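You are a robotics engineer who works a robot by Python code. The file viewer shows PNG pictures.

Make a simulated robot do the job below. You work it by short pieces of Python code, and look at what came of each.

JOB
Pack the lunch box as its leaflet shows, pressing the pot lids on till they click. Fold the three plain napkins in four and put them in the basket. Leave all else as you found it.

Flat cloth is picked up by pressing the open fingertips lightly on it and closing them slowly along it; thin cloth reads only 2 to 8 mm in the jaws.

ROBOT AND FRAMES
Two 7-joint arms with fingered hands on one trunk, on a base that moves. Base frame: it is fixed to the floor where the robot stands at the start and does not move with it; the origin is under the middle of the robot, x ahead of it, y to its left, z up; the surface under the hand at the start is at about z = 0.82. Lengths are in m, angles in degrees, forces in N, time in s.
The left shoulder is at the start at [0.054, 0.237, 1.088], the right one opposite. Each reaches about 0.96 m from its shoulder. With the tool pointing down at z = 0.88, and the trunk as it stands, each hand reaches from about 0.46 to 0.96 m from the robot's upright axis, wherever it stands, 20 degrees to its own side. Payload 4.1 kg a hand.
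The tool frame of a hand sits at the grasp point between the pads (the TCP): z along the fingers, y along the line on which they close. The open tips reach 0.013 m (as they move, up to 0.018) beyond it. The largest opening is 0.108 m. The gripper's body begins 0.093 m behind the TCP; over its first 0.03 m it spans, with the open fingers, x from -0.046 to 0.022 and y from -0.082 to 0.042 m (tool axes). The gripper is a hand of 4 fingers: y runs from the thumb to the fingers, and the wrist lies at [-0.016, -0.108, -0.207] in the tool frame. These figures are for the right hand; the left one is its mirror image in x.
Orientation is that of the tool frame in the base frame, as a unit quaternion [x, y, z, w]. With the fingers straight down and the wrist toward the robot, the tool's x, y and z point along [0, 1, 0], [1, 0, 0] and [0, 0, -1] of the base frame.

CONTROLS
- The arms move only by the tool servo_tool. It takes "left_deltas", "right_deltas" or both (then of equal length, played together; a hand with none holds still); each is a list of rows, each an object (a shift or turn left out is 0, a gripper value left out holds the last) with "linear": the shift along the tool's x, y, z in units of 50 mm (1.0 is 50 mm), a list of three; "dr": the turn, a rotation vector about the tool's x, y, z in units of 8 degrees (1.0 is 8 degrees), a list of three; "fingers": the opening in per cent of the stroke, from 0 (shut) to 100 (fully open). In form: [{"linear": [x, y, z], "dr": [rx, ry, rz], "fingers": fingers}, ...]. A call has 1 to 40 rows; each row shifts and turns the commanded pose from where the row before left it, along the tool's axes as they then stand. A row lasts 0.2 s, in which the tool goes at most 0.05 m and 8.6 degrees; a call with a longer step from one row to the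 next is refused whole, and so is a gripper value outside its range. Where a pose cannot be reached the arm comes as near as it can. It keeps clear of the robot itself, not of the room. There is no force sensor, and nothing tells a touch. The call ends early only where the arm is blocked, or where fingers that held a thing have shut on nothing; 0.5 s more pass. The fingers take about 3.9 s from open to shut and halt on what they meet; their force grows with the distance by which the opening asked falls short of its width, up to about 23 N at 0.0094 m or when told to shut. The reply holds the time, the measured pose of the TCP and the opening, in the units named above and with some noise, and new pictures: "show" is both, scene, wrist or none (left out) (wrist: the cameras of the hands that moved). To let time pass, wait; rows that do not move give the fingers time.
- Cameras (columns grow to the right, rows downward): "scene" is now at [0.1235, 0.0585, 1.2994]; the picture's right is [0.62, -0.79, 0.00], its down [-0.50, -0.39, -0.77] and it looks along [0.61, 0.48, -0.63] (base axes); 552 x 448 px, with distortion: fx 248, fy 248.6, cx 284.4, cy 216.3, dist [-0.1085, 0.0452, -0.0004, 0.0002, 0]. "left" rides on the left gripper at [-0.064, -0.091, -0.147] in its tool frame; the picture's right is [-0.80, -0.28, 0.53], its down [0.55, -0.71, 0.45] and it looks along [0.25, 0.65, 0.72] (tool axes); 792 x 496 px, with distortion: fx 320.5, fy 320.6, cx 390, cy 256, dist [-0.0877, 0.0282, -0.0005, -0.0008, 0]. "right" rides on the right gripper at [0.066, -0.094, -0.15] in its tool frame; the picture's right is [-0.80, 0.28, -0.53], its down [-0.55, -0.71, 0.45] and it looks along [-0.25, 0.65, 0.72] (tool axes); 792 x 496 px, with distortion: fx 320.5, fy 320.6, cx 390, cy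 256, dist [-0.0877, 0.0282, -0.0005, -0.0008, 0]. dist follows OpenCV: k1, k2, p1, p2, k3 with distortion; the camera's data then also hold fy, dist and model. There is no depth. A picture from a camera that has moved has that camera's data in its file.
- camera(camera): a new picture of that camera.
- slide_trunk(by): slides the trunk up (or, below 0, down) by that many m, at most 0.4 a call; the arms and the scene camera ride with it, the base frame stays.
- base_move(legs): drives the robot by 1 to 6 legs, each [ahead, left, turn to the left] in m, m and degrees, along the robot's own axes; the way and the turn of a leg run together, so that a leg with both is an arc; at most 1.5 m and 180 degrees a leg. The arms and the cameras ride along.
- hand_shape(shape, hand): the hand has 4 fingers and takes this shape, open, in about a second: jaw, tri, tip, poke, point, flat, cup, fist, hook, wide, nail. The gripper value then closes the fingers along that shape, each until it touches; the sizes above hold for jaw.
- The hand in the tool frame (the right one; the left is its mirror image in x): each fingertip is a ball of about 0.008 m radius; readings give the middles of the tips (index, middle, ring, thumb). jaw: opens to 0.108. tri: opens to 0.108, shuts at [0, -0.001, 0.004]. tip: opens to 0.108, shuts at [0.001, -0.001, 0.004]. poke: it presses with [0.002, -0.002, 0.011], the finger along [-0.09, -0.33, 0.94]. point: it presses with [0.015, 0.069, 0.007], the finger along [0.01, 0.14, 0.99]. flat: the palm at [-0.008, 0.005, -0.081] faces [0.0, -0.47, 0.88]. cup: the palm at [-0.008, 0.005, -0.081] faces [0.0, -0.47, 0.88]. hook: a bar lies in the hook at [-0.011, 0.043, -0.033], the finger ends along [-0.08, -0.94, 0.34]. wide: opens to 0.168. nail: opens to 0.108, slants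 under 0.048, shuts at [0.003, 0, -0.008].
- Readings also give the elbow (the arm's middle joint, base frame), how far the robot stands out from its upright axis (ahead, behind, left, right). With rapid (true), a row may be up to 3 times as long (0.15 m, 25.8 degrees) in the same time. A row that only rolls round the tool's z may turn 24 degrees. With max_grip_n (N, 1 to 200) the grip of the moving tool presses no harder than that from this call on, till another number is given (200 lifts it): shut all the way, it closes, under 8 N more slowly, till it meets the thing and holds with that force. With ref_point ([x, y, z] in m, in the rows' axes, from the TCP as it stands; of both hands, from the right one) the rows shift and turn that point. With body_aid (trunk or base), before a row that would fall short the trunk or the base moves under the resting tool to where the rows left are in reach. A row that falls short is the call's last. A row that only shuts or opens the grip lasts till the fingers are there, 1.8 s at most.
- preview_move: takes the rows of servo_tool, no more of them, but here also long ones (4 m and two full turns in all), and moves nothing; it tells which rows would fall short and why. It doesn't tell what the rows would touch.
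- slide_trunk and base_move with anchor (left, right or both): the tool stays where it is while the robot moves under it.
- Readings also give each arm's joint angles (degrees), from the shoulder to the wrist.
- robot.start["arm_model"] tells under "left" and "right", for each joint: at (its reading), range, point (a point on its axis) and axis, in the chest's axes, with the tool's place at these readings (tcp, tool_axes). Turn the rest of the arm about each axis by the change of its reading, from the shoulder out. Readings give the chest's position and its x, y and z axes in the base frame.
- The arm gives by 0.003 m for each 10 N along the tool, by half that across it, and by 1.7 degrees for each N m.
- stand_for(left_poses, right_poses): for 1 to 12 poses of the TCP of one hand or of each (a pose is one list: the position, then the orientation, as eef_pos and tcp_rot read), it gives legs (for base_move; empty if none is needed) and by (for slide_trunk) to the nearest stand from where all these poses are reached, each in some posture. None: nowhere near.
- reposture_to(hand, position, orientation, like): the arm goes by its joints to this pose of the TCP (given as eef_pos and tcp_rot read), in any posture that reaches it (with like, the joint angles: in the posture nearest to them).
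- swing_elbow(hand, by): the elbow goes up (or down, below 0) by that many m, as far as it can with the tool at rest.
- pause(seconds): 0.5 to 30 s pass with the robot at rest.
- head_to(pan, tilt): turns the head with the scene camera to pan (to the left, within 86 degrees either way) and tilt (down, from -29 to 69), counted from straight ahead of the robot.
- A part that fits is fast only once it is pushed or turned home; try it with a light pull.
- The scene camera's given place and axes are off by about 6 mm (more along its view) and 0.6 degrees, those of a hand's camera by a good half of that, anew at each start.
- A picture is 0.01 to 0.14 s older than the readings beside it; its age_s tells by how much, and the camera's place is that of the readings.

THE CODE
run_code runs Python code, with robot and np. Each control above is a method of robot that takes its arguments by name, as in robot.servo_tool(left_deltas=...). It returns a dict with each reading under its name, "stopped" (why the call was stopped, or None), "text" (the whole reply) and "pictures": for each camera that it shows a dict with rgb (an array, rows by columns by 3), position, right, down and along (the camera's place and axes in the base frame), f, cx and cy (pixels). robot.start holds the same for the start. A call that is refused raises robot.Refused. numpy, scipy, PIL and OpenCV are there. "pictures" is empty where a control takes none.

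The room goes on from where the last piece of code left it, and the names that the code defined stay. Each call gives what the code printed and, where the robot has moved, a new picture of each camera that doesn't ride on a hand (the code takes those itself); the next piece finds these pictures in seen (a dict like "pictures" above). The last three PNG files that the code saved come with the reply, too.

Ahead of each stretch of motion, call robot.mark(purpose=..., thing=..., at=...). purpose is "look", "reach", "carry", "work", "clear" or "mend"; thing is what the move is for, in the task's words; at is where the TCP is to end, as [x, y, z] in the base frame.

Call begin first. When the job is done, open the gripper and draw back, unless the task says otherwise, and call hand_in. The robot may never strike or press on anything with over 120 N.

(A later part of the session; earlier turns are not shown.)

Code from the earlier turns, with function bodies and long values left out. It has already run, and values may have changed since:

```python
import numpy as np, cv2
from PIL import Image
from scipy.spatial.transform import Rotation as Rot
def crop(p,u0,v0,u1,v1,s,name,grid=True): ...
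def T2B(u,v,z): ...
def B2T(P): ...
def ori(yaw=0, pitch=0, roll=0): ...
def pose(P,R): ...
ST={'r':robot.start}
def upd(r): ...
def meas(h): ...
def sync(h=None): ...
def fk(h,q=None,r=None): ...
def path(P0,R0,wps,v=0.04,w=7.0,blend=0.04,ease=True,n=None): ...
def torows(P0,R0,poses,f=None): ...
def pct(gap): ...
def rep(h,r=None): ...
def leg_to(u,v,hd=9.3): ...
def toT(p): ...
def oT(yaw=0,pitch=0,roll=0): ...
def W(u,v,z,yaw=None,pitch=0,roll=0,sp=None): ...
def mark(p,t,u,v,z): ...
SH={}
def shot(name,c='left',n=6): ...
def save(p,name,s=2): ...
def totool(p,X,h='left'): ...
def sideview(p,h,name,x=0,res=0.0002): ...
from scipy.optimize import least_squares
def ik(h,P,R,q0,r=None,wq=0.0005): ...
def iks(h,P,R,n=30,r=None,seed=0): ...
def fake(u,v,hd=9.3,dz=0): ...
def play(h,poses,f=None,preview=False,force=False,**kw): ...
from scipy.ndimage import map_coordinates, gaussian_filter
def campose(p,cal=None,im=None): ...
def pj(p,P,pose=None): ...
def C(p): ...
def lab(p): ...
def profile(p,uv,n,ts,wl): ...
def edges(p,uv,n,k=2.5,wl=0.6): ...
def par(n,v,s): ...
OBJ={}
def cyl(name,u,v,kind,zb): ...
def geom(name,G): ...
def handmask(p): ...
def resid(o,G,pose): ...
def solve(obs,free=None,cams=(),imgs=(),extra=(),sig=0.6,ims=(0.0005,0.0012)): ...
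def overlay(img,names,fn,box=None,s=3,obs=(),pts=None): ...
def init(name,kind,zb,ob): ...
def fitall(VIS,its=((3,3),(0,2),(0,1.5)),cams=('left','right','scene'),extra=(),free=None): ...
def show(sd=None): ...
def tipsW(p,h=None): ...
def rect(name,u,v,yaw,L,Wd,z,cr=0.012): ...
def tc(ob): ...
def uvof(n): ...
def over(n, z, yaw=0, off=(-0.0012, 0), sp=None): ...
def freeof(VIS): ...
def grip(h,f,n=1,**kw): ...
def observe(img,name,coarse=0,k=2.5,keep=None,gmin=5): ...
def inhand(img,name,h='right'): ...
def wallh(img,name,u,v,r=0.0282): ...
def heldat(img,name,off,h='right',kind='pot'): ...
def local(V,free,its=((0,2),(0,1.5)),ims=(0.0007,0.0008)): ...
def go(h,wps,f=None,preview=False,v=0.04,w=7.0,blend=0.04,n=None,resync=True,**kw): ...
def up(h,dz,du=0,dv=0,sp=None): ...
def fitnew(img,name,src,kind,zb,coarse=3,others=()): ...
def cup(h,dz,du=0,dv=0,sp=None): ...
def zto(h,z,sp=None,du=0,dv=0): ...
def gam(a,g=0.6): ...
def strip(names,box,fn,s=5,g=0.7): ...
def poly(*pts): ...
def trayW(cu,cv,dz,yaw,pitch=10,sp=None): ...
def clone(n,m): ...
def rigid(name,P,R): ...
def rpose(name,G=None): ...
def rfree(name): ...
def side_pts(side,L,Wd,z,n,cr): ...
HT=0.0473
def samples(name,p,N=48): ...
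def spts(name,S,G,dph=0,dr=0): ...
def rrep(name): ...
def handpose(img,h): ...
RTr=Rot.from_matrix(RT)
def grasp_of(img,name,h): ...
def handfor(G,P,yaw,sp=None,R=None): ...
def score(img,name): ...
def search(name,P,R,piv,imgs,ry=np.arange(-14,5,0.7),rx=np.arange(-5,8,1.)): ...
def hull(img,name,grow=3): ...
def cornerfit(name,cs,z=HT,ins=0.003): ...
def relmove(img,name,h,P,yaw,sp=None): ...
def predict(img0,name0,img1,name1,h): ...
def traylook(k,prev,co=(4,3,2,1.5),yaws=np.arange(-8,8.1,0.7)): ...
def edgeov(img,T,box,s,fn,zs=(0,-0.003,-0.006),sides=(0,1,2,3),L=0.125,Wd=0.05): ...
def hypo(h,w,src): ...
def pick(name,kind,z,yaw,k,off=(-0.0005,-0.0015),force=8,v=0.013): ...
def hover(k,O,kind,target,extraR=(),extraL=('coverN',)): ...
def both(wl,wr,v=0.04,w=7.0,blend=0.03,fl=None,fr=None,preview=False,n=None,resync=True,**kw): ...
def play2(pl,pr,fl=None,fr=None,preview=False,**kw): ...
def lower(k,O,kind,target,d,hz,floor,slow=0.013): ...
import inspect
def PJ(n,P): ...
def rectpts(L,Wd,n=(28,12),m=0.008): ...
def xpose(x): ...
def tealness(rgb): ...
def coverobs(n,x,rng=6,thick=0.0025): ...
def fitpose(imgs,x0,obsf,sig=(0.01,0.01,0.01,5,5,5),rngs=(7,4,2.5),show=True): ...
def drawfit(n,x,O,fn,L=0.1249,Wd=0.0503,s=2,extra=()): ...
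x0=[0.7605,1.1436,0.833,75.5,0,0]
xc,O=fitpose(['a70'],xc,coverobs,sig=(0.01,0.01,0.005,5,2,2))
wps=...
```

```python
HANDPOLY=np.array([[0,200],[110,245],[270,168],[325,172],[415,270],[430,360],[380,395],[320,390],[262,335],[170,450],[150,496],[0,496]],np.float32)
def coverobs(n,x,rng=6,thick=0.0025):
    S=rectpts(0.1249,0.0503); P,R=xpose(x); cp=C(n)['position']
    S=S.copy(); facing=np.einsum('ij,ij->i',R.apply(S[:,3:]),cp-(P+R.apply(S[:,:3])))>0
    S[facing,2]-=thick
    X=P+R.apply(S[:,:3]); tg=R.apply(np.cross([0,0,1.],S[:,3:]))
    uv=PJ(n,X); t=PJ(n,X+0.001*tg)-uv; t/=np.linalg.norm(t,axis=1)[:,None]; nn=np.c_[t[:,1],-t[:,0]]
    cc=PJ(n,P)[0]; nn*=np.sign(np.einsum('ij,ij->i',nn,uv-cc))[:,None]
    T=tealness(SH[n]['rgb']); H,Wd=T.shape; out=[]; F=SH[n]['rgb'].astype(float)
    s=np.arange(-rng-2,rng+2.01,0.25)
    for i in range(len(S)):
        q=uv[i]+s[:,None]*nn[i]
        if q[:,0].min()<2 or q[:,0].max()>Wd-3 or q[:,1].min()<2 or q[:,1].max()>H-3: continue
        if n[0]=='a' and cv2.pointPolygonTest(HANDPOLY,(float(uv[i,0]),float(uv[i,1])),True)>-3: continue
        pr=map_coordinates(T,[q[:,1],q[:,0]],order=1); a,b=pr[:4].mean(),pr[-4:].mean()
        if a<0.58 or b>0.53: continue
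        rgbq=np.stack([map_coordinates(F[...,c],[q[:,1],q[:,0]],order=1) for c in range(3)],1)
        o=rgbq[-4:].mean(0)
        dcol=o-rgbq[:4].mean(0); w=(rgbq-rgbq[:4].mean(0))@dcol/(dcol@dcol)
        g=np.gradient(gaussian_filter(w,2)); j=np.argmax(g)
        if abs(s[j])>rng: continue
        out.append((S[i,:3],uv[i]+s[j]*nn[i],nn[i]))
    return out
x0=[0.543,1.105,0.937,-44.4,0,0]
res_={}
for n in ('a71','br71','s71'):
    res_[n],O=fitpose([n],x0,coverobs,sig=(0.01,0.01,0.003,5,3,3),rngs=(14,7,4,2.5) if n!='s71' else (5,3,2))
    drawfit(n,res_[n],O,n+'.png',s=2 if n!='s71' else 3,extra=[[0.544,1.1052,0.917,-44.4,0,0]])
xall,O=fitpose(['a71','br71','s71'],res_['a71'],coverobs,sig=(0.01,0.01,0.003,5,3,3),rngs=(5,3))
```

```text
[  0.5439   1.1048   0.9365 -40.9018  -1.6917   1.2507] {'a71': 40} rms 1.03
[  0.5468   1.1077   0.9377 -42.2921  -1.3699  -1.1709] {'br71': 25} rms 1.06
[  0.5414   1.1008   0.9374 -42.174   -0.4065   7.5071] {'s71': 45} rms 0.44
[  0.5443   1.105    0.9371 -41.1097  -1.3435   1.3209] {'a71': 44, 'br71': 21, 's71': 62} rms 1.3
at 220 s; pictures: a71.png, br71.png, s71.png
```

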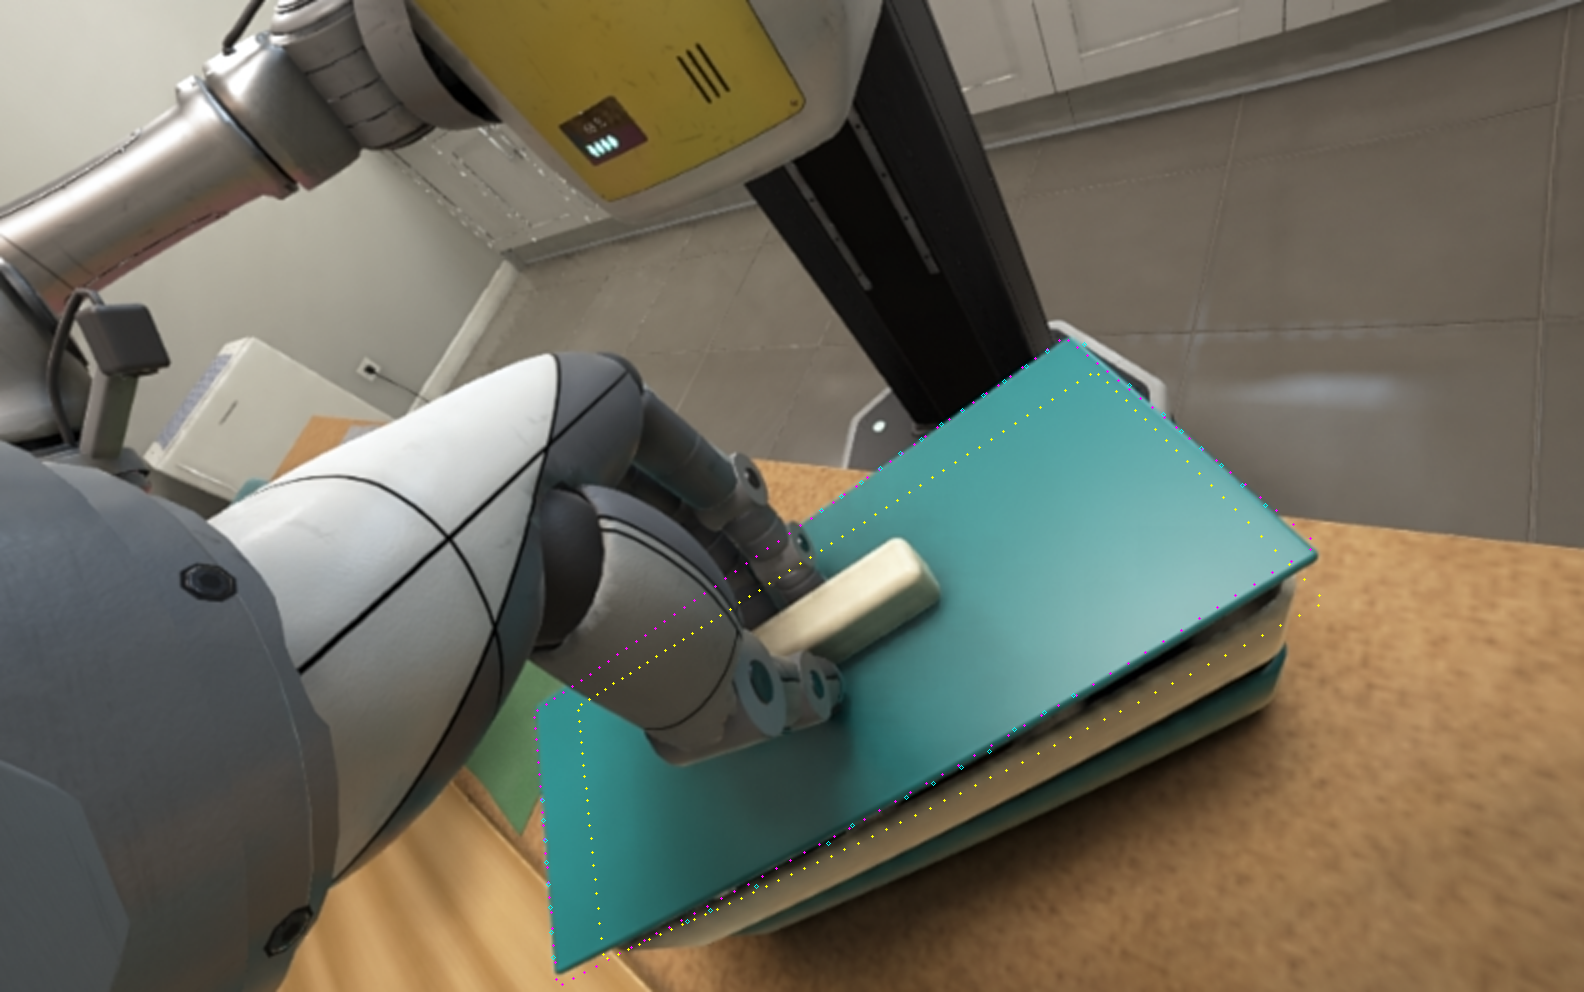

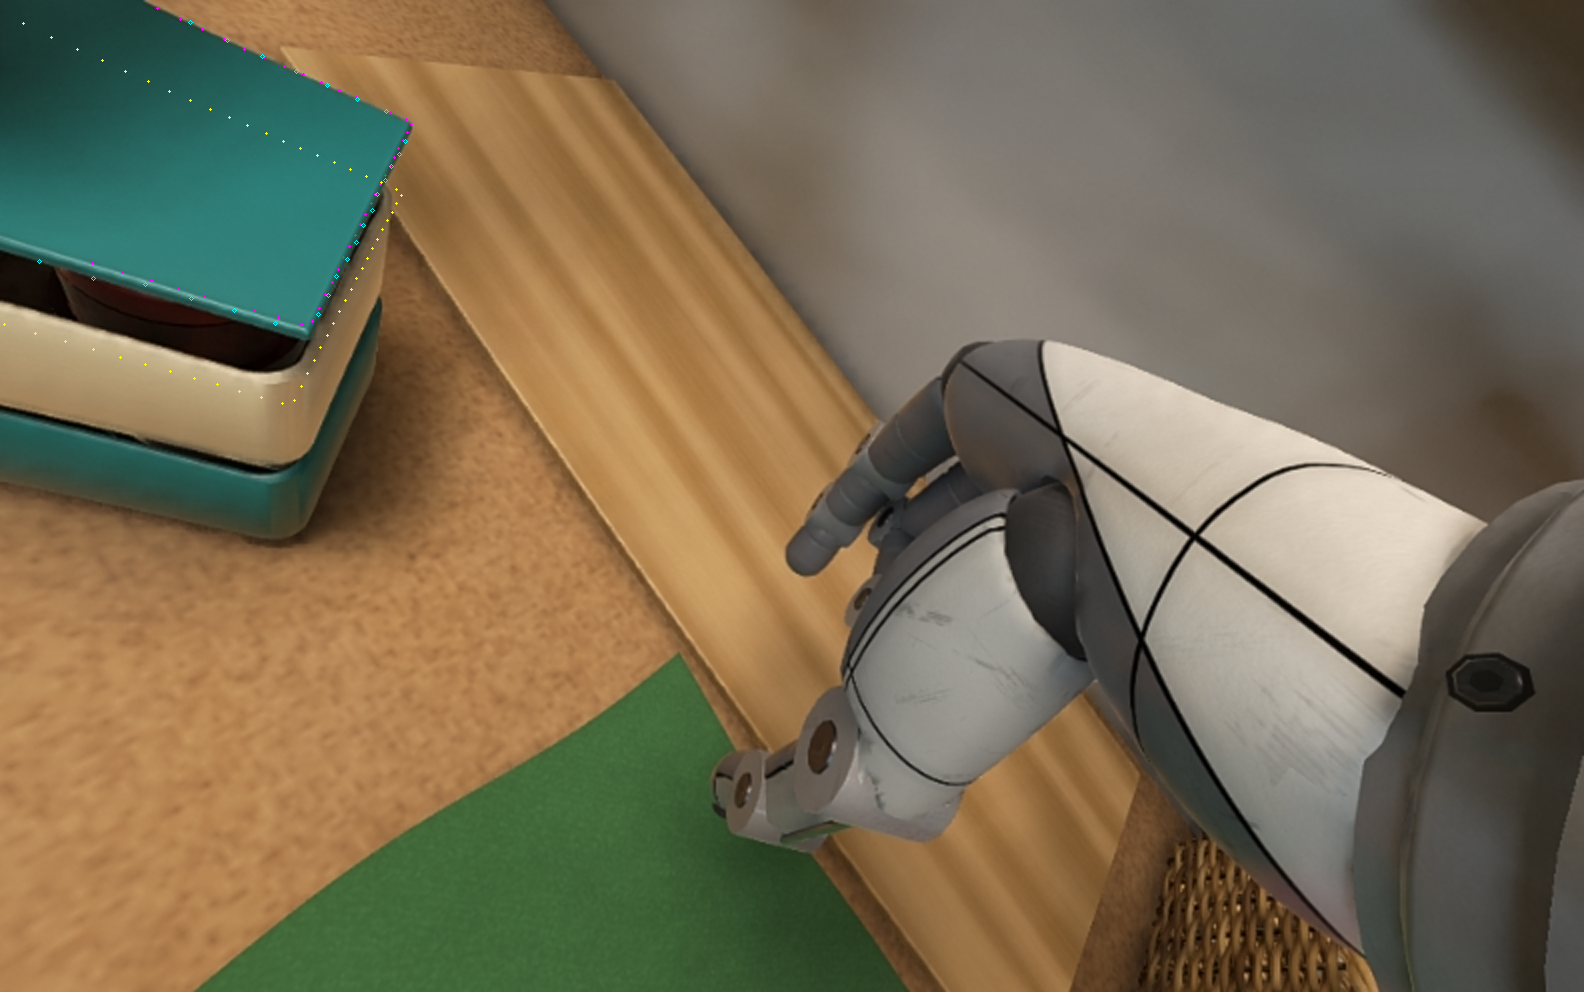

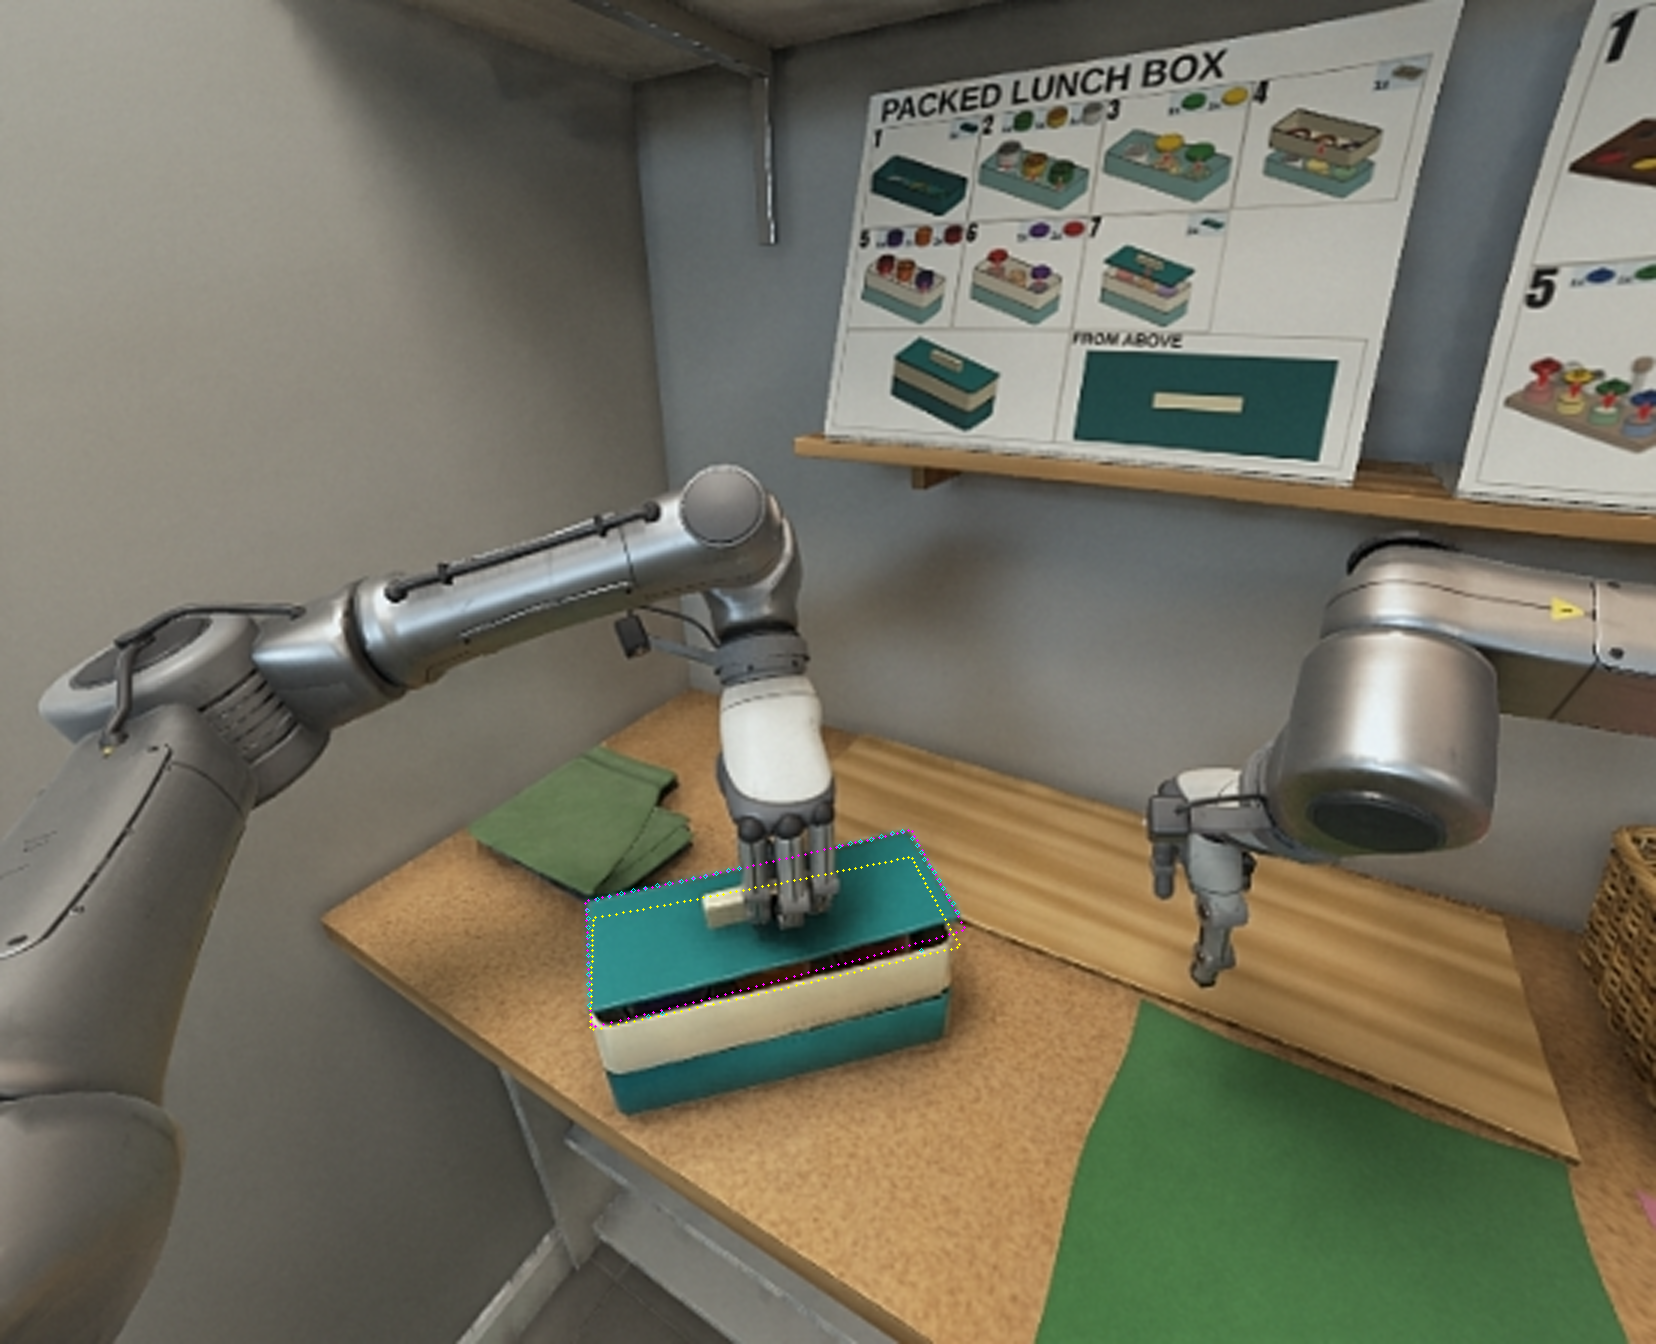

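```python
print(HT, rpose('TT'))
def ovl(n,segs,box,s,fn):
    u0,v0,u1,v1=box
    im=cv2.resize(SH[n]['rgb'][v0:v1,u0:u1],None,fx=s,fy=s,interpolation=cv2.INTER_CUBIC).copy()
    for X,col in segs:
        for q in PJ(n,X): cv2.circle(im,(int(round((q[0]-u0+0.5)*s-0.5)),int(round((q[1]-v0+0.5)*s-0.5))),1,col,-1)
    Image.fromarray(im).save(fn)
def rr(x,L,Wd,dz=0):
    P,R=xpose(x); return P+R.apply(rectpts(L,Wd,(80,30),0.002)[:,:3]+[0,0,dz])
xt=[0.544,1.1052,0.917,-44.4,0,0]; xb=[0.544,1.106,0.8673,-45.17,0,0]
segs=[(rr(xt,0.125,0.05),(255,0,255)),(rr(xt,0.125,0.05,-0.0473),(255,0,0)),(rr(xb,0.125,0.05),(0,255,255)),(rr(xb,0.125,0.05,-0.0473),(255,255,0))]
ovl('br69',segs,(0,0,230,290),5,'s1.png')
ovl('al68',segs,(500,50,792,350),4,'s2.png')
ovl('s71',segs,(185,280,330,380),8,'s3.png')
```

```text
0.0473 (array([0.54401679, 1.10523653, 0.86967593]), Rotation.from_matrix(array([[ 7.14345858e-01,  6.99792106e-01, -1.00197032e-03],
                            [-6.99789702e-01,  7.14346216e-01,  1.96372907e-03],
                            [ 2.08995580e-03, -7.01613214e-04,  9.99997570e-01]])))
at 220 s; pictures: s1.png, s2.png, s3.png
```

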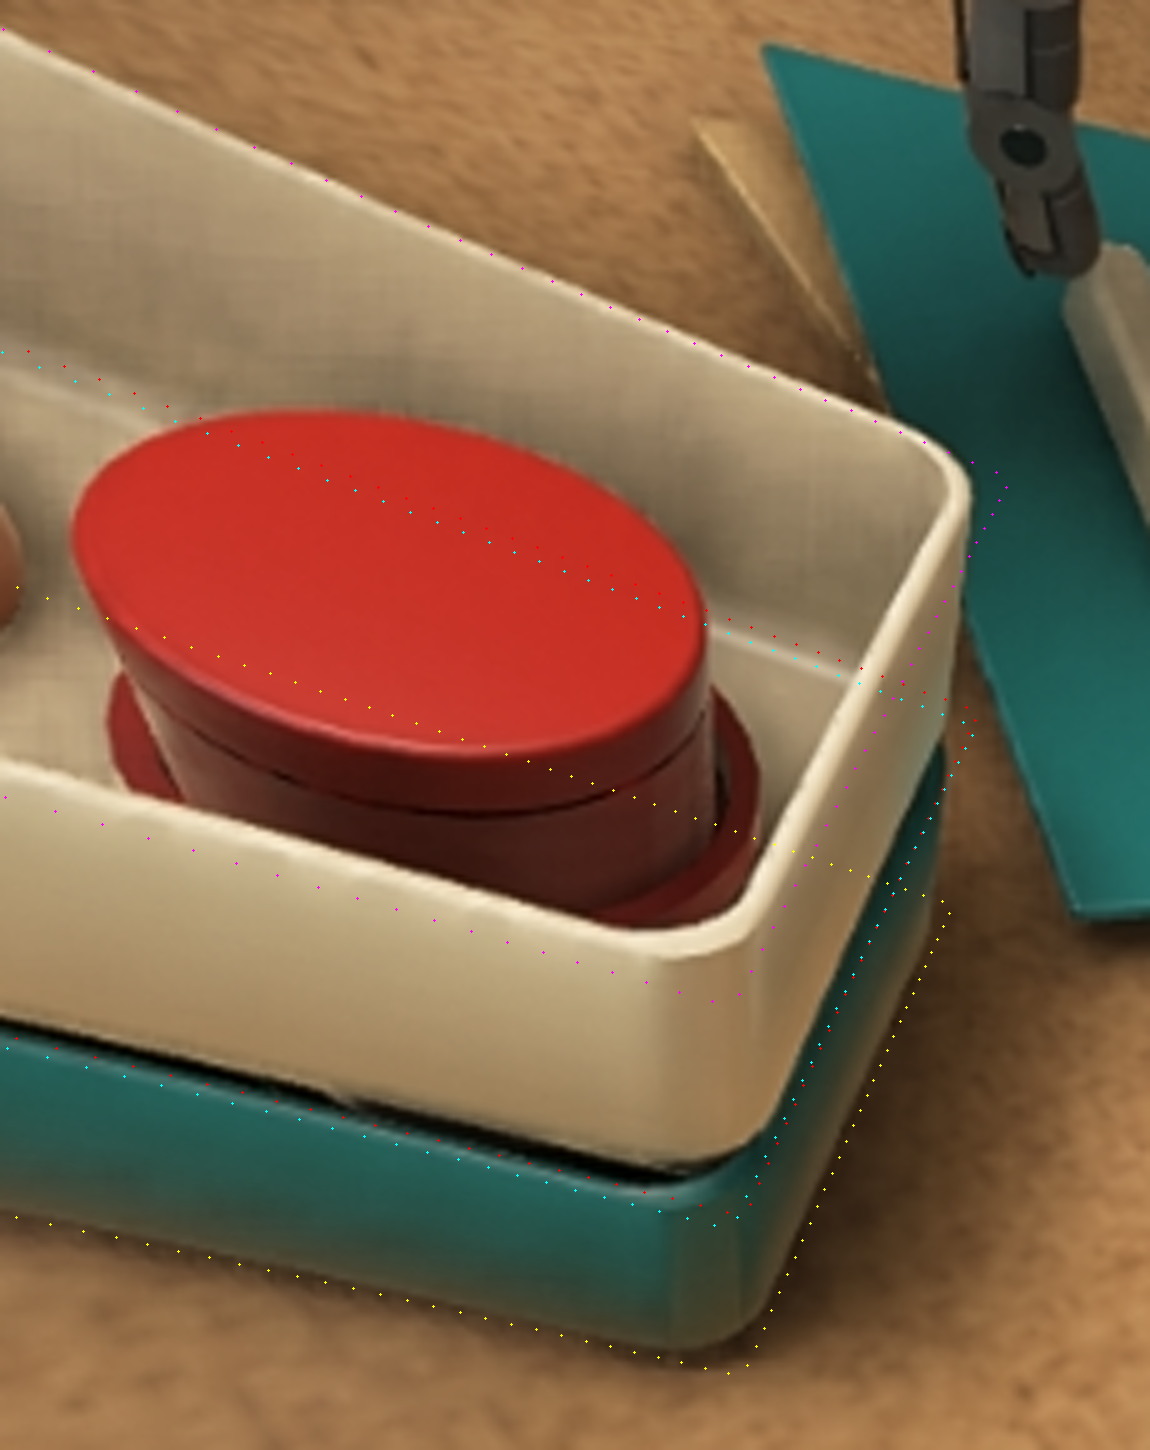

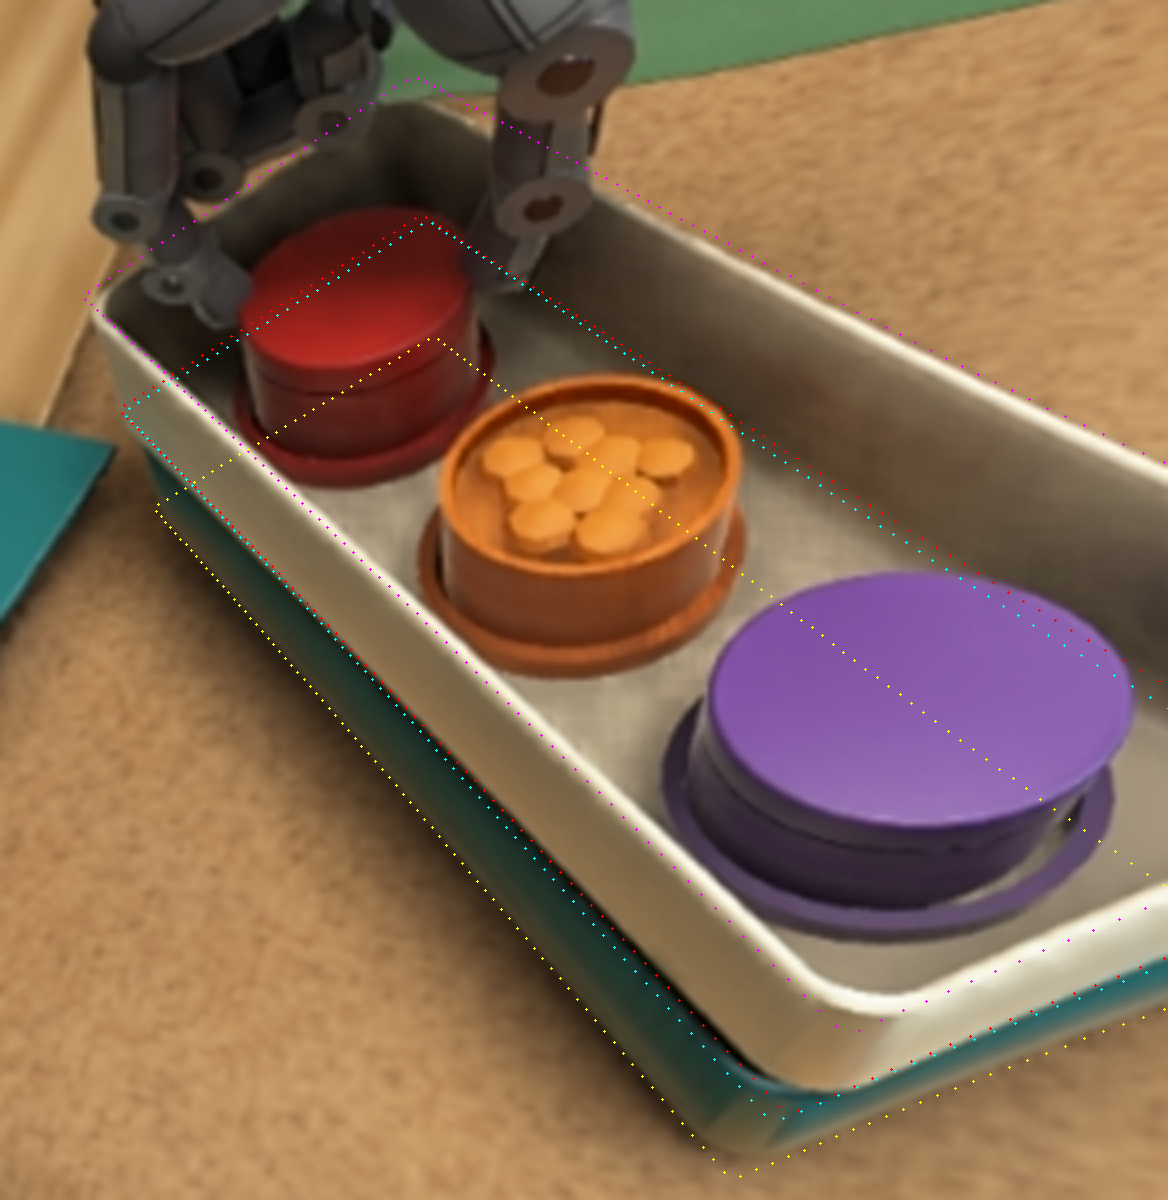

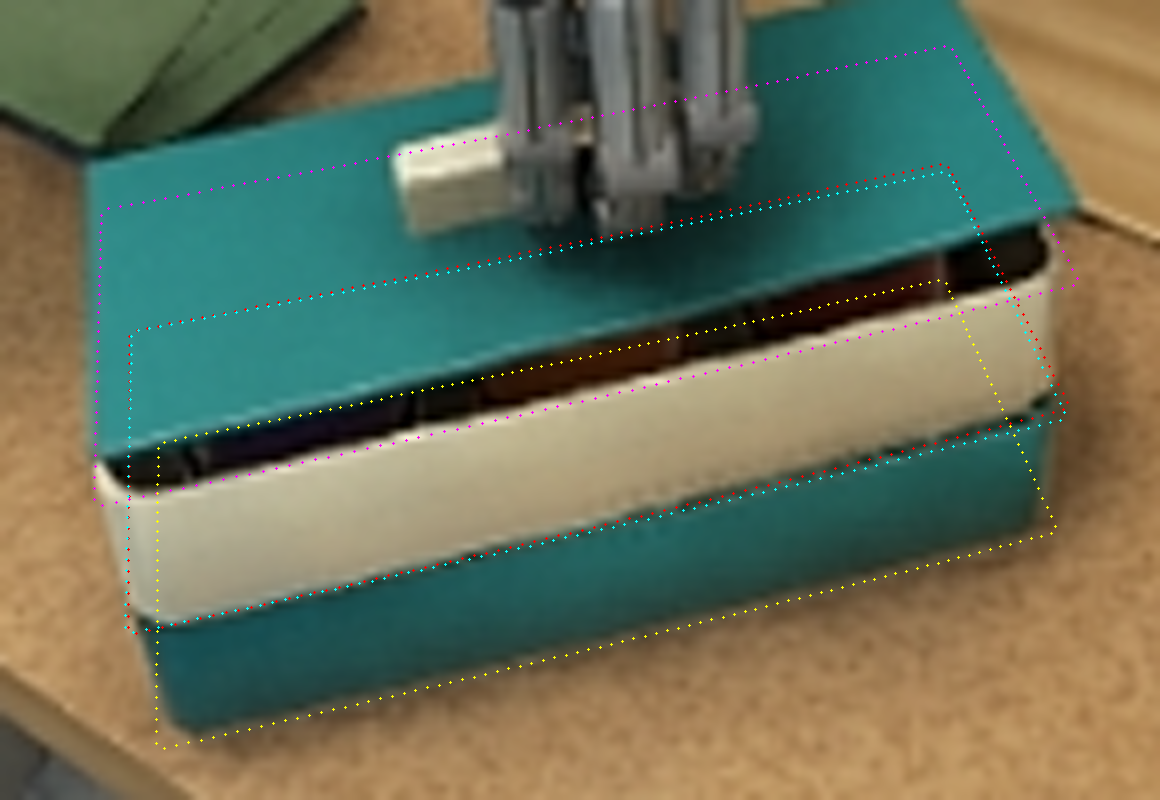

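```python
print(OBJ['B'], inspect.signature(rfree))
P,R=rpose('TT')
for nm,ims_ in (('TA',['al66','al68','br69','a69','a70']),('TB',['al61','al62']),('TC',['br69','br70']),('TD',['al66','al67','al68'])):
    rigid(nm,P,Rot.from_euler('z',1.0,degrees=True)*R); OBJ[nm]['model']='tray'; OBJ[nm]['rings']=()
    try:
        ob=local({n:[nm] for n in ims_},rfree(nm),its=((0,6),(0,4),(0,2.5),(0,1.5)))
    except Exception as e: print('ERR',e)
    rrep(nm)
```

```text
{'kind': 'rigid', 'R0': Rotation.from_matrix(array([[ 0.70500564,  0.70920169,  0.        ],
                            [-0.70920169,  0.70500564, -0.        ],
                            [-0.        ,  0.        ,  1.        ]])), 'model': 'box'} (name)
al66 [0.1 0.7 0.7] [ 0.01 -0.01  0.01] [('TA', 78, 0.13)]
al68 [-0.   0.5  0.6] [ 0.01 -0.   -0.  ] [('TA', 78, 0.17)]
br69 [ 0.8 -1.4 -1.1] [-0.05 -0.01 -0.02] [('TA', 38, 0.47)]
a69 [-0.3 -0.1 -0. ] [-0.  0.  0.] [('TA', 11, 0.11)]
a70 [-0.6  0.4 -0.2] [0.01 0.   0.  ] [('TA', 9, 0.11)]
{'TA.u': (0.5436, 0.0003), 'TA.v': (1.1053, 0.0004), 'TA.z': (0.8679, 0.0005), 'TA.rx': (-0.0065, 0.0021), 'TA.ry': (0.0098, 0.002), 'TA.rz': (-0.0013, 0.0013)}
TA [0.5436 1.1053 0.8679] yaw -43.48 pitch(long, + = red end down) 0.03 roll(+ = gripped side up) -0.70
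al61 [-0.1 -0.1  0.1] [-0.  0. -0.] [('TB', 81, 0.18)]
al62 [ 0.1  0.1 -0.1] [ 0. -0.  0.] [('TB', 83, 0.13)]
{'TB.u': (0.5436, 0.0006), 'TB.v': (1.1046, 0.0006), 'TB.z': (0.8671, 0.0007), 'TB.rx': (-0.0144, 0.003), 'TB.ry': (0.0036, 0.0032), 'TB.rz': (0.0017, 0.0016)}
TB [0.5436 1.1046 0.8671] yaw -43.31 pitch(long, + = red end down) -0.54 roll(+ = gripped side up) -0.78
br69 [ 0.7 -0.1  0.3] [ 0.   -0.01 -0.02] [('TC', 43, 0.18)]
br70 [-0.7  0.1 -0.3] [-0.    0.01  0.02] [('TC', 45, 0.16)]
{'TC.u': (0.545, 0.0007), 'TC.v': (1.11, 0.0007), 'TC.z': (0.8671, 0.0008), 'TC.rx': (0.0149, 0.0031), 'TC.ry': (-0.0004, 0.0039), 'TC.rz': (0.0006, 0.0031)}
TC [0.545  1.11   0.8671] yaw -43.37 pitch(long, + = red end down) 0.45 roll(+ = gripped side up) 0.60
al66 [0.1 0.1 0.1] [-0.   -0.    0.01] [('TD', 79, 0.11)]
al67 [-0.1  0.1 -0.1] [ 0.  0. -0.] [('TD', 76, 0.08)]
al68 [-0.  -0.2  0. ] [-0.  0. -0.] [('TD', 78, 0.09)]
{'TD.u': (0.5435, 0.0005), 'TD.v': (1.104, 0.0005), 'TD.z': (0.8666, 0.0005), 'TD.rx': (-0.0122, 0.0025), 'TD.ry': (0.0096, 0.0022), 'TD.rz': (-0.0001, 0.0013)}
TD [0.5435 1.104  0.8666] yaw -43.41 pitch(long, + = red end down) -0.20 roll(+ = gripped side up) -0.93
at 220 s; pictures: none, as the robot has not moved
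```

```python
def corners_strip(items,fn,r=14,s=12):
    tiles=[]
    for n,u,v in items:
        u0,v0=int(u)-r,int(v)-r
        im=np.pad(SH[n]['rgb'],((r,r),(r,r),(0,0)),mode='edge')[v0+r:v0+3*r,u0+r:u0+3*r]
        t=cv2.resize(im,None,fx=s,fy=s,interpolation=cv2.INTER_CUBIC).copy()
        cv2.drawMarker(t,(int((u-u0+0.5)*s),int((v-v0+0.5)*s)),(255,0,255),cv2.MARKER_CROSS,14,1)
        cv2.putText(t,f'{n} {u:.1f},{v:.1f}',(4,14),cv2.FONT_HERSHEY_SIMPLEX,0.5,(255,255,0),1)
        tiles.append(t)
    while len(tiles)%4: tiles.append(0*tiles[0])
    Image.fromarray(np.vstack([np.hstack(tiles[i:i+4]) for i in range(0,len(tiles),4)])).save(fn)
CS={'a70':[(541.5,167.3),(663,284.5),(277.5,477.5),(270,345.5)],'a71':[(534,168.3),(658.5,275.5),(278,485),(268.5,354)]}
corners_strip([(n,)+c for n in CS for c in CS[n]]+[('br71',205.5,62),('br71',153,166),('s71',196,338.5),('s71',319.5,306)],'s1.png')
```

```text
at 220 s; pictures: s1.png
```

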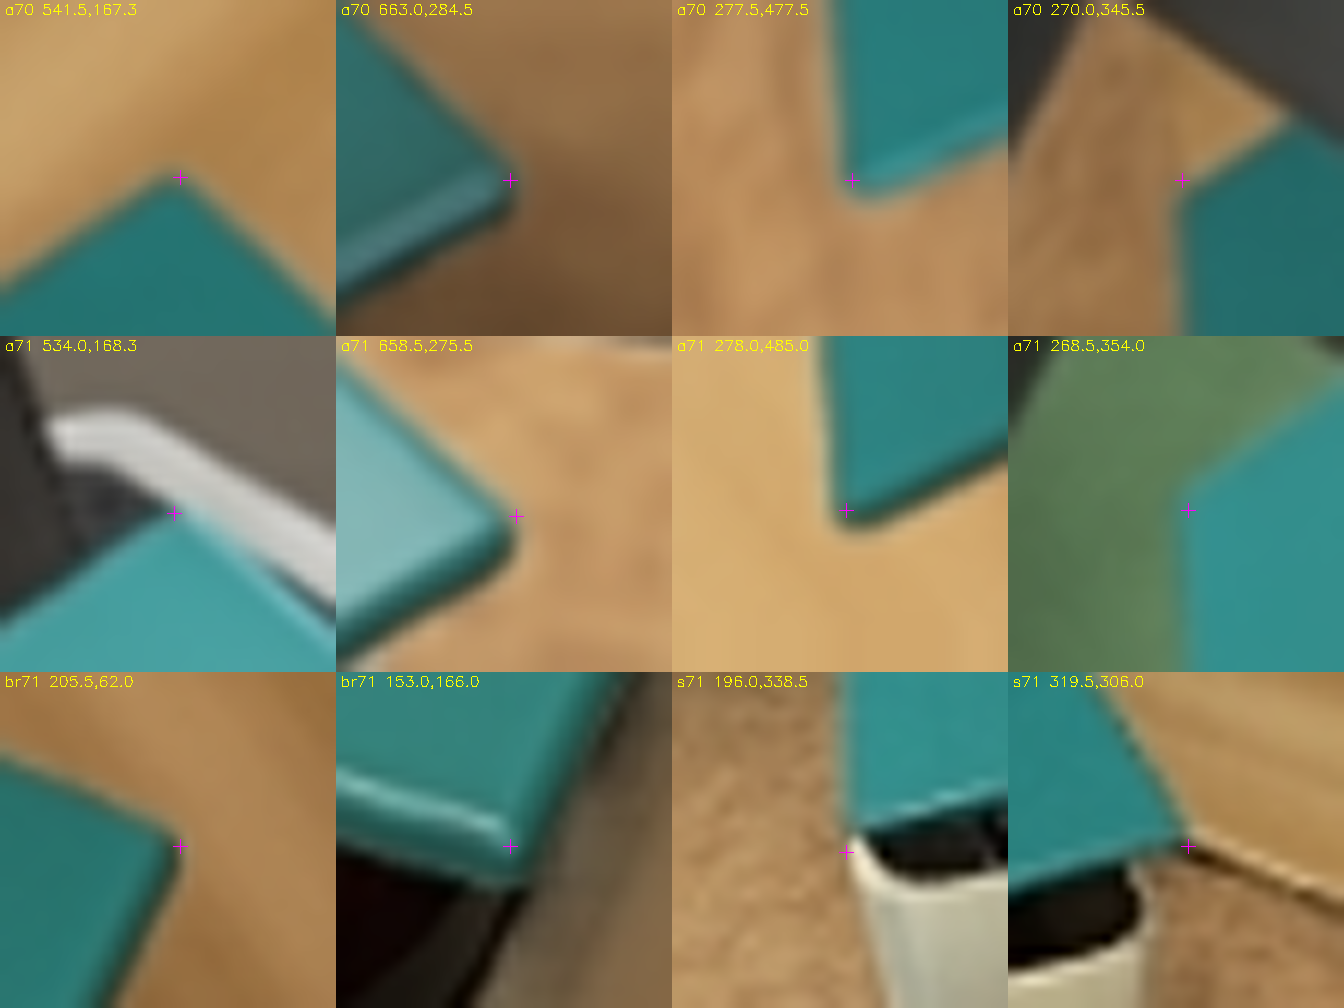

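```python
CS={'a70':[(541.2,166.8),(662.8,284.5),(277.3,477.8),(269.8,346.6)],'a71':[(534.2,168.0),(658.0,276.0),(277.6,484.8),(268.2,352.8)]}
def cpts(L,Wd): return np.array([[-L,-Wd,0],[-L,Wd,0],[L,Wd,0],[L,-Wd,0]])
def pnp(n,cs,x0,L,Wd):
    f=lambda x:(PJ(n,xpose(x)[0]+xpose(x)[1].apply(cpts(L,Wd)))-np.array(cs)).ravel()
    s=least_squares(f,x0,x_scale=[.001]*3+[.3]*3); print(n,np.round(s.x,4),np.round(s.fun,1)); return s.x
f=lambda y:(PJ('a70',xpose([y[0],y[1],0.8327,y[2],0,0])[0]+xpose([0,0,0,y[2],0,0])[1].apply(cpts(y[3],y[4])))-np.array(CS['a70'])).ravel()
s=least_squares(f,[0.762,1.143,75.5,0.125,0.05],x_scale=[.001,.001,.3,.001,.001]); print(s.x,np.round(s.fun,1))
Lc,Wc=s.x[3:5]
x70=pnp('a70',CS['a70'],[0.762,1.143,0.833,75.5,0,0],Lc,Wc)
x71=pnp('a71',CS['a71'],[0.544,1.105,0.937,-42,0,0],Lc,Wc)
print(PJ('br71',xpose(x71)[0]+xpose(x71)[1].apply(cpts(Lc,Wc))),'obs (205.5,62),(153,165.5)')
print(PJ('s71',xpose(x71)[0]+xpose(x71)[1].apply(cpts(Lc,Wc))),'obs (196,336.5),(319.5,305)')
P_,R_=xpose([0.5436,1.1046,0.9155,-43.4,0,0])
segs=[(rr([0.5436,1.1046,0.9155,-43.4,0,0],0.1245,0.0495),(255,0,255))]
ovl('a71',segs,(270,260,680,496),4,'s1.png'); ovl('br69',segs,(0,0,230,230),5,'s2.png')
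```

```text
[7.60391146e-01 1.14299058e+00 7.54026884e+01 1.23642883e-01
 4.91066219e-02] [-0.   0.3  0.  -0.2 -0.1  0.1 -0.  -0.3]
a70 [ 7.6040e-01  1.1432e+00  8.3280e-01  7.5347e+01  1.6020e-01 -4.6300e-02] [-0.1  0.   0.1  0.   0.   0.1  0.1 -0.2]
a71 [  0.5444   1.1046   0.9385 -42.5612  -0.6132   0.9522] [ 0.5 -0.3 -0.4  0.  -0.1  0.4  0.2 -0.3]
[[-5.26122973e+05 -1.58939547e+05]
 [-1.21105353e+04 -6.66261724e+03]
 [ 2.02615429e+02  6.31665681e+01]
 [ 1.49755803e+02  1.70602697e+02]] obs (205.5,62),(153,165.5)
[[196.42300996 336.82128685]
 [195.73559173 300.12564455]
 [302.2630207  276.93272772]
 [319.69945837 305.58436637]] obs (196,336.5),(319.5,305)
at 220 s; pictures: s1.png, s2.png
```

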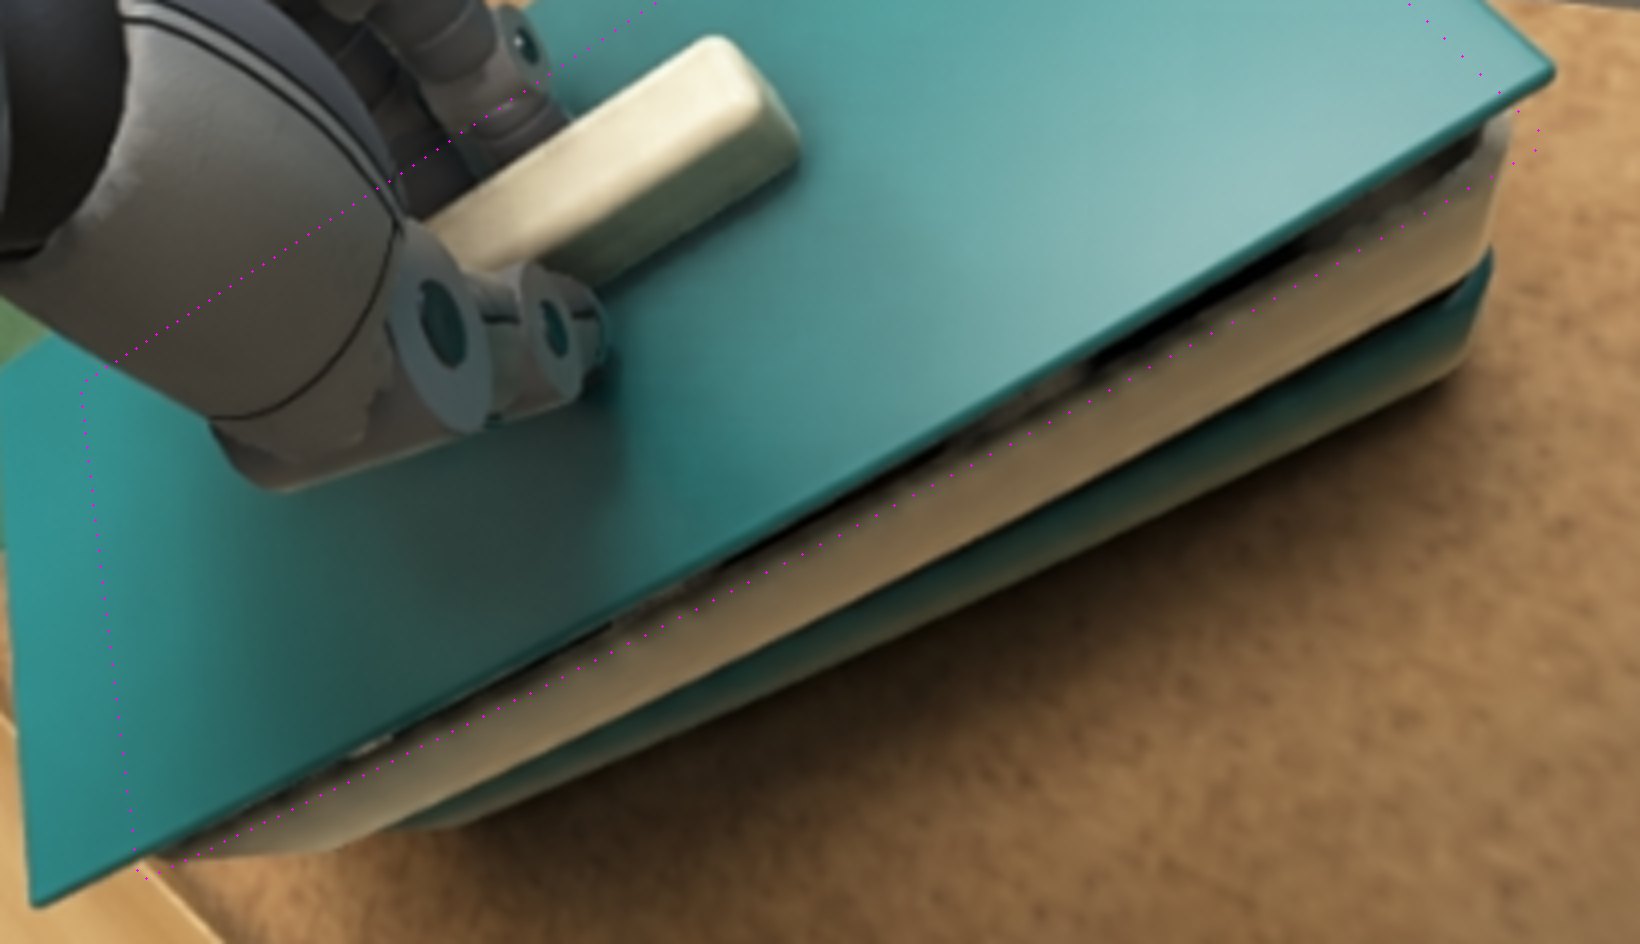

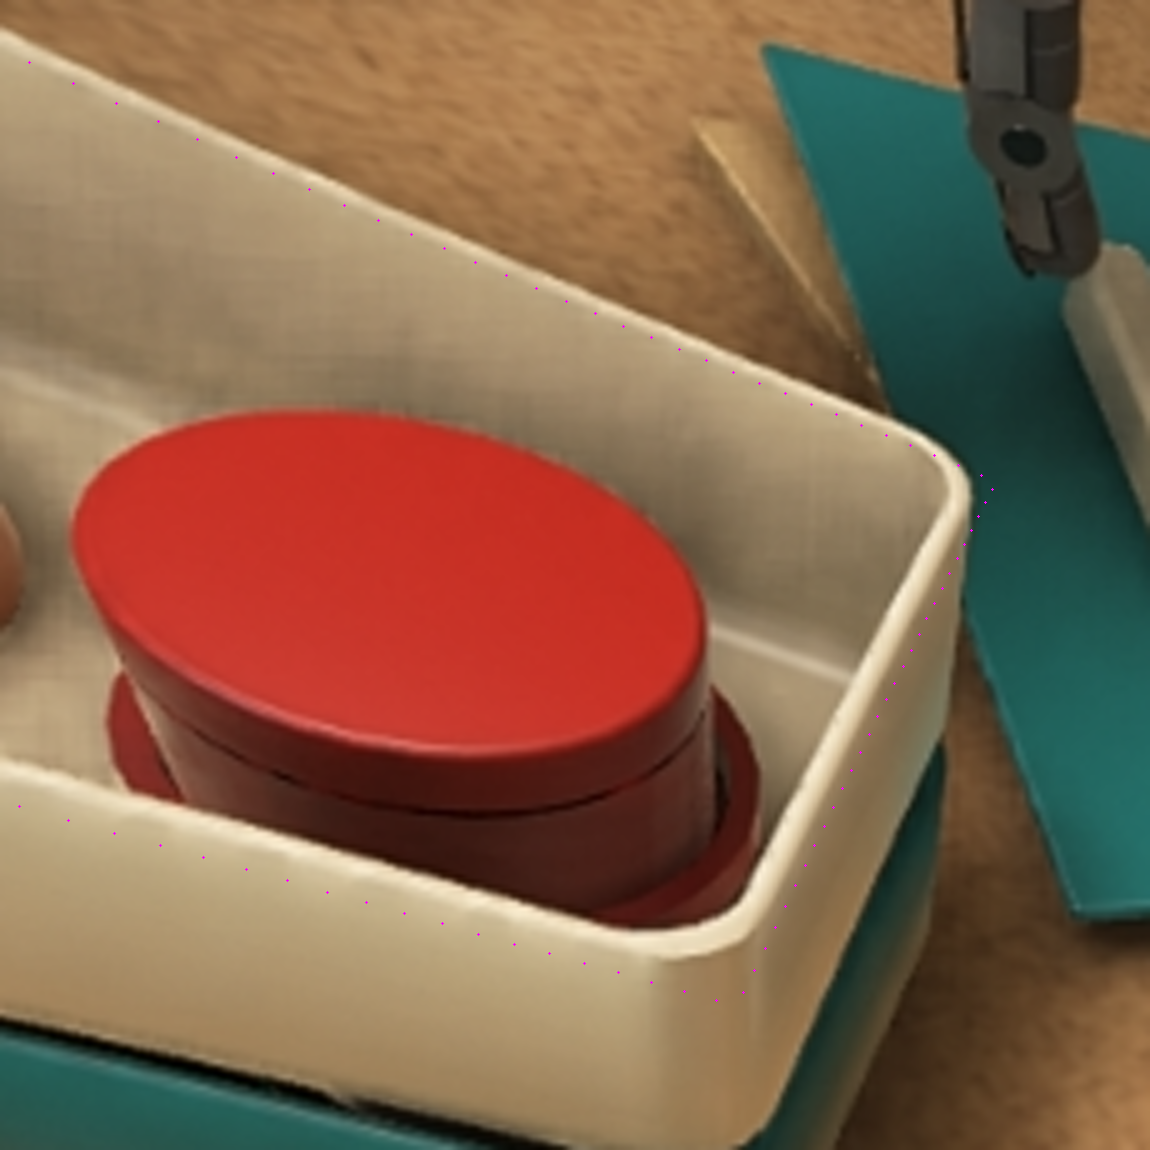

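```python
def relW(h,xnow,xwant,sp=None):
    Pn,Rn=xpose(xnow); Pw,Rw=xpose(xwant)
    Pb,Rb=meas(h); Pt=B2T(Pb); D=Rw*Rn.inv()
    P2=Pw+D.apply(Pt-Pn); R2=RTr*D*RTr.inv()*Rb
    return P2,R2
w_=W(0.5,1.1,0.9,10,sp=0.01); print(w_)
P2,R2=relW('left',x71,[0.5437,1.1052,0.9290,-43.5,0,0]); print(P2,(RTr.inv()*R2).as_matrix())
print(RTr.as_euler('ZYX',degrees=True), meas('left'))
```

```text
(array([0.31566365, 1.1663432 , 0.9       ]), Rotation.from_matrix(array([[-0.33051439,  0.94380095,  0.        ],
                            [ 0.94380095,  0.33051439,  0.        ],
                            [ 0.        ,  0.        , -1.        ]])), 0.01)
[0.54279976 1.10558444 0.94781803] [[ 0.70366614 -0.7102481  -0.02003993]
 [-0.71041738 -0.7037778  -0.00198666]
 [-0.01269264  0.01563466 -0.99979721]]
[9.3 0.  0. ] (array([0.3574, 1.1781, 0.9573]), Rotation.from_matrix(array([[ 0.81892619, -0.57389737, -0.00130506],
                            [-0.57389337, -0.81892619,  0.0025082 ],
                            [-0.0025082 , -0.00130506, -0.999996  ]])))
at 220 s; pictures: none, as the robot has not moved
```

```python
def relWP(h,xnow,xwant,sp=None):
    P2,R2=relW(h,xnow,xwant); return (np.array(T2B(*P2)),R2,sp)
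w1=relWP('left',x71,[0.5437,1.1052,0.9285,-43.5,0,0],0.006); w2=relWP('left',x71,[0.5437,1.1052,0.9200,-43.5,0,0],0.003)
mark('carry','lunch box cover',*B2T(w2[0]))
go('left',[w1,w2],blend=0.002)
shot('a72','left'); shot('br72','right'); shot('s72','scene')
save(SH['a72'],'s1.png'); strip(['br69','br72'],(0,40,230,290),'s2.png',3); strip(['s71','s72'],(185,260,335,380),'s3.png',5)
print(ST['r']['left_fingertips'])
```

```text
left t 221.8 T [0.5431 1.1054 0.9394] err mm [ 0.3 -0.2  0.6] rot err [-0.2 -0.4 -0.4] gap 0.0097 q [71.9, 65.9, -51.6, 110.0, 134.0, -97.4, -79.0] elbow [0.35 1.37 1.11] stopped None
[[-0.0089, 0.0103, 0.0055], [0.0099, 0.0124, 0.0041], [0.0268, 0.0114, -0.0001], [-0.0006, -0.0156, 0.003]]
at 222 s; pictures: scene, s1.png, s2.png, s3.png
```

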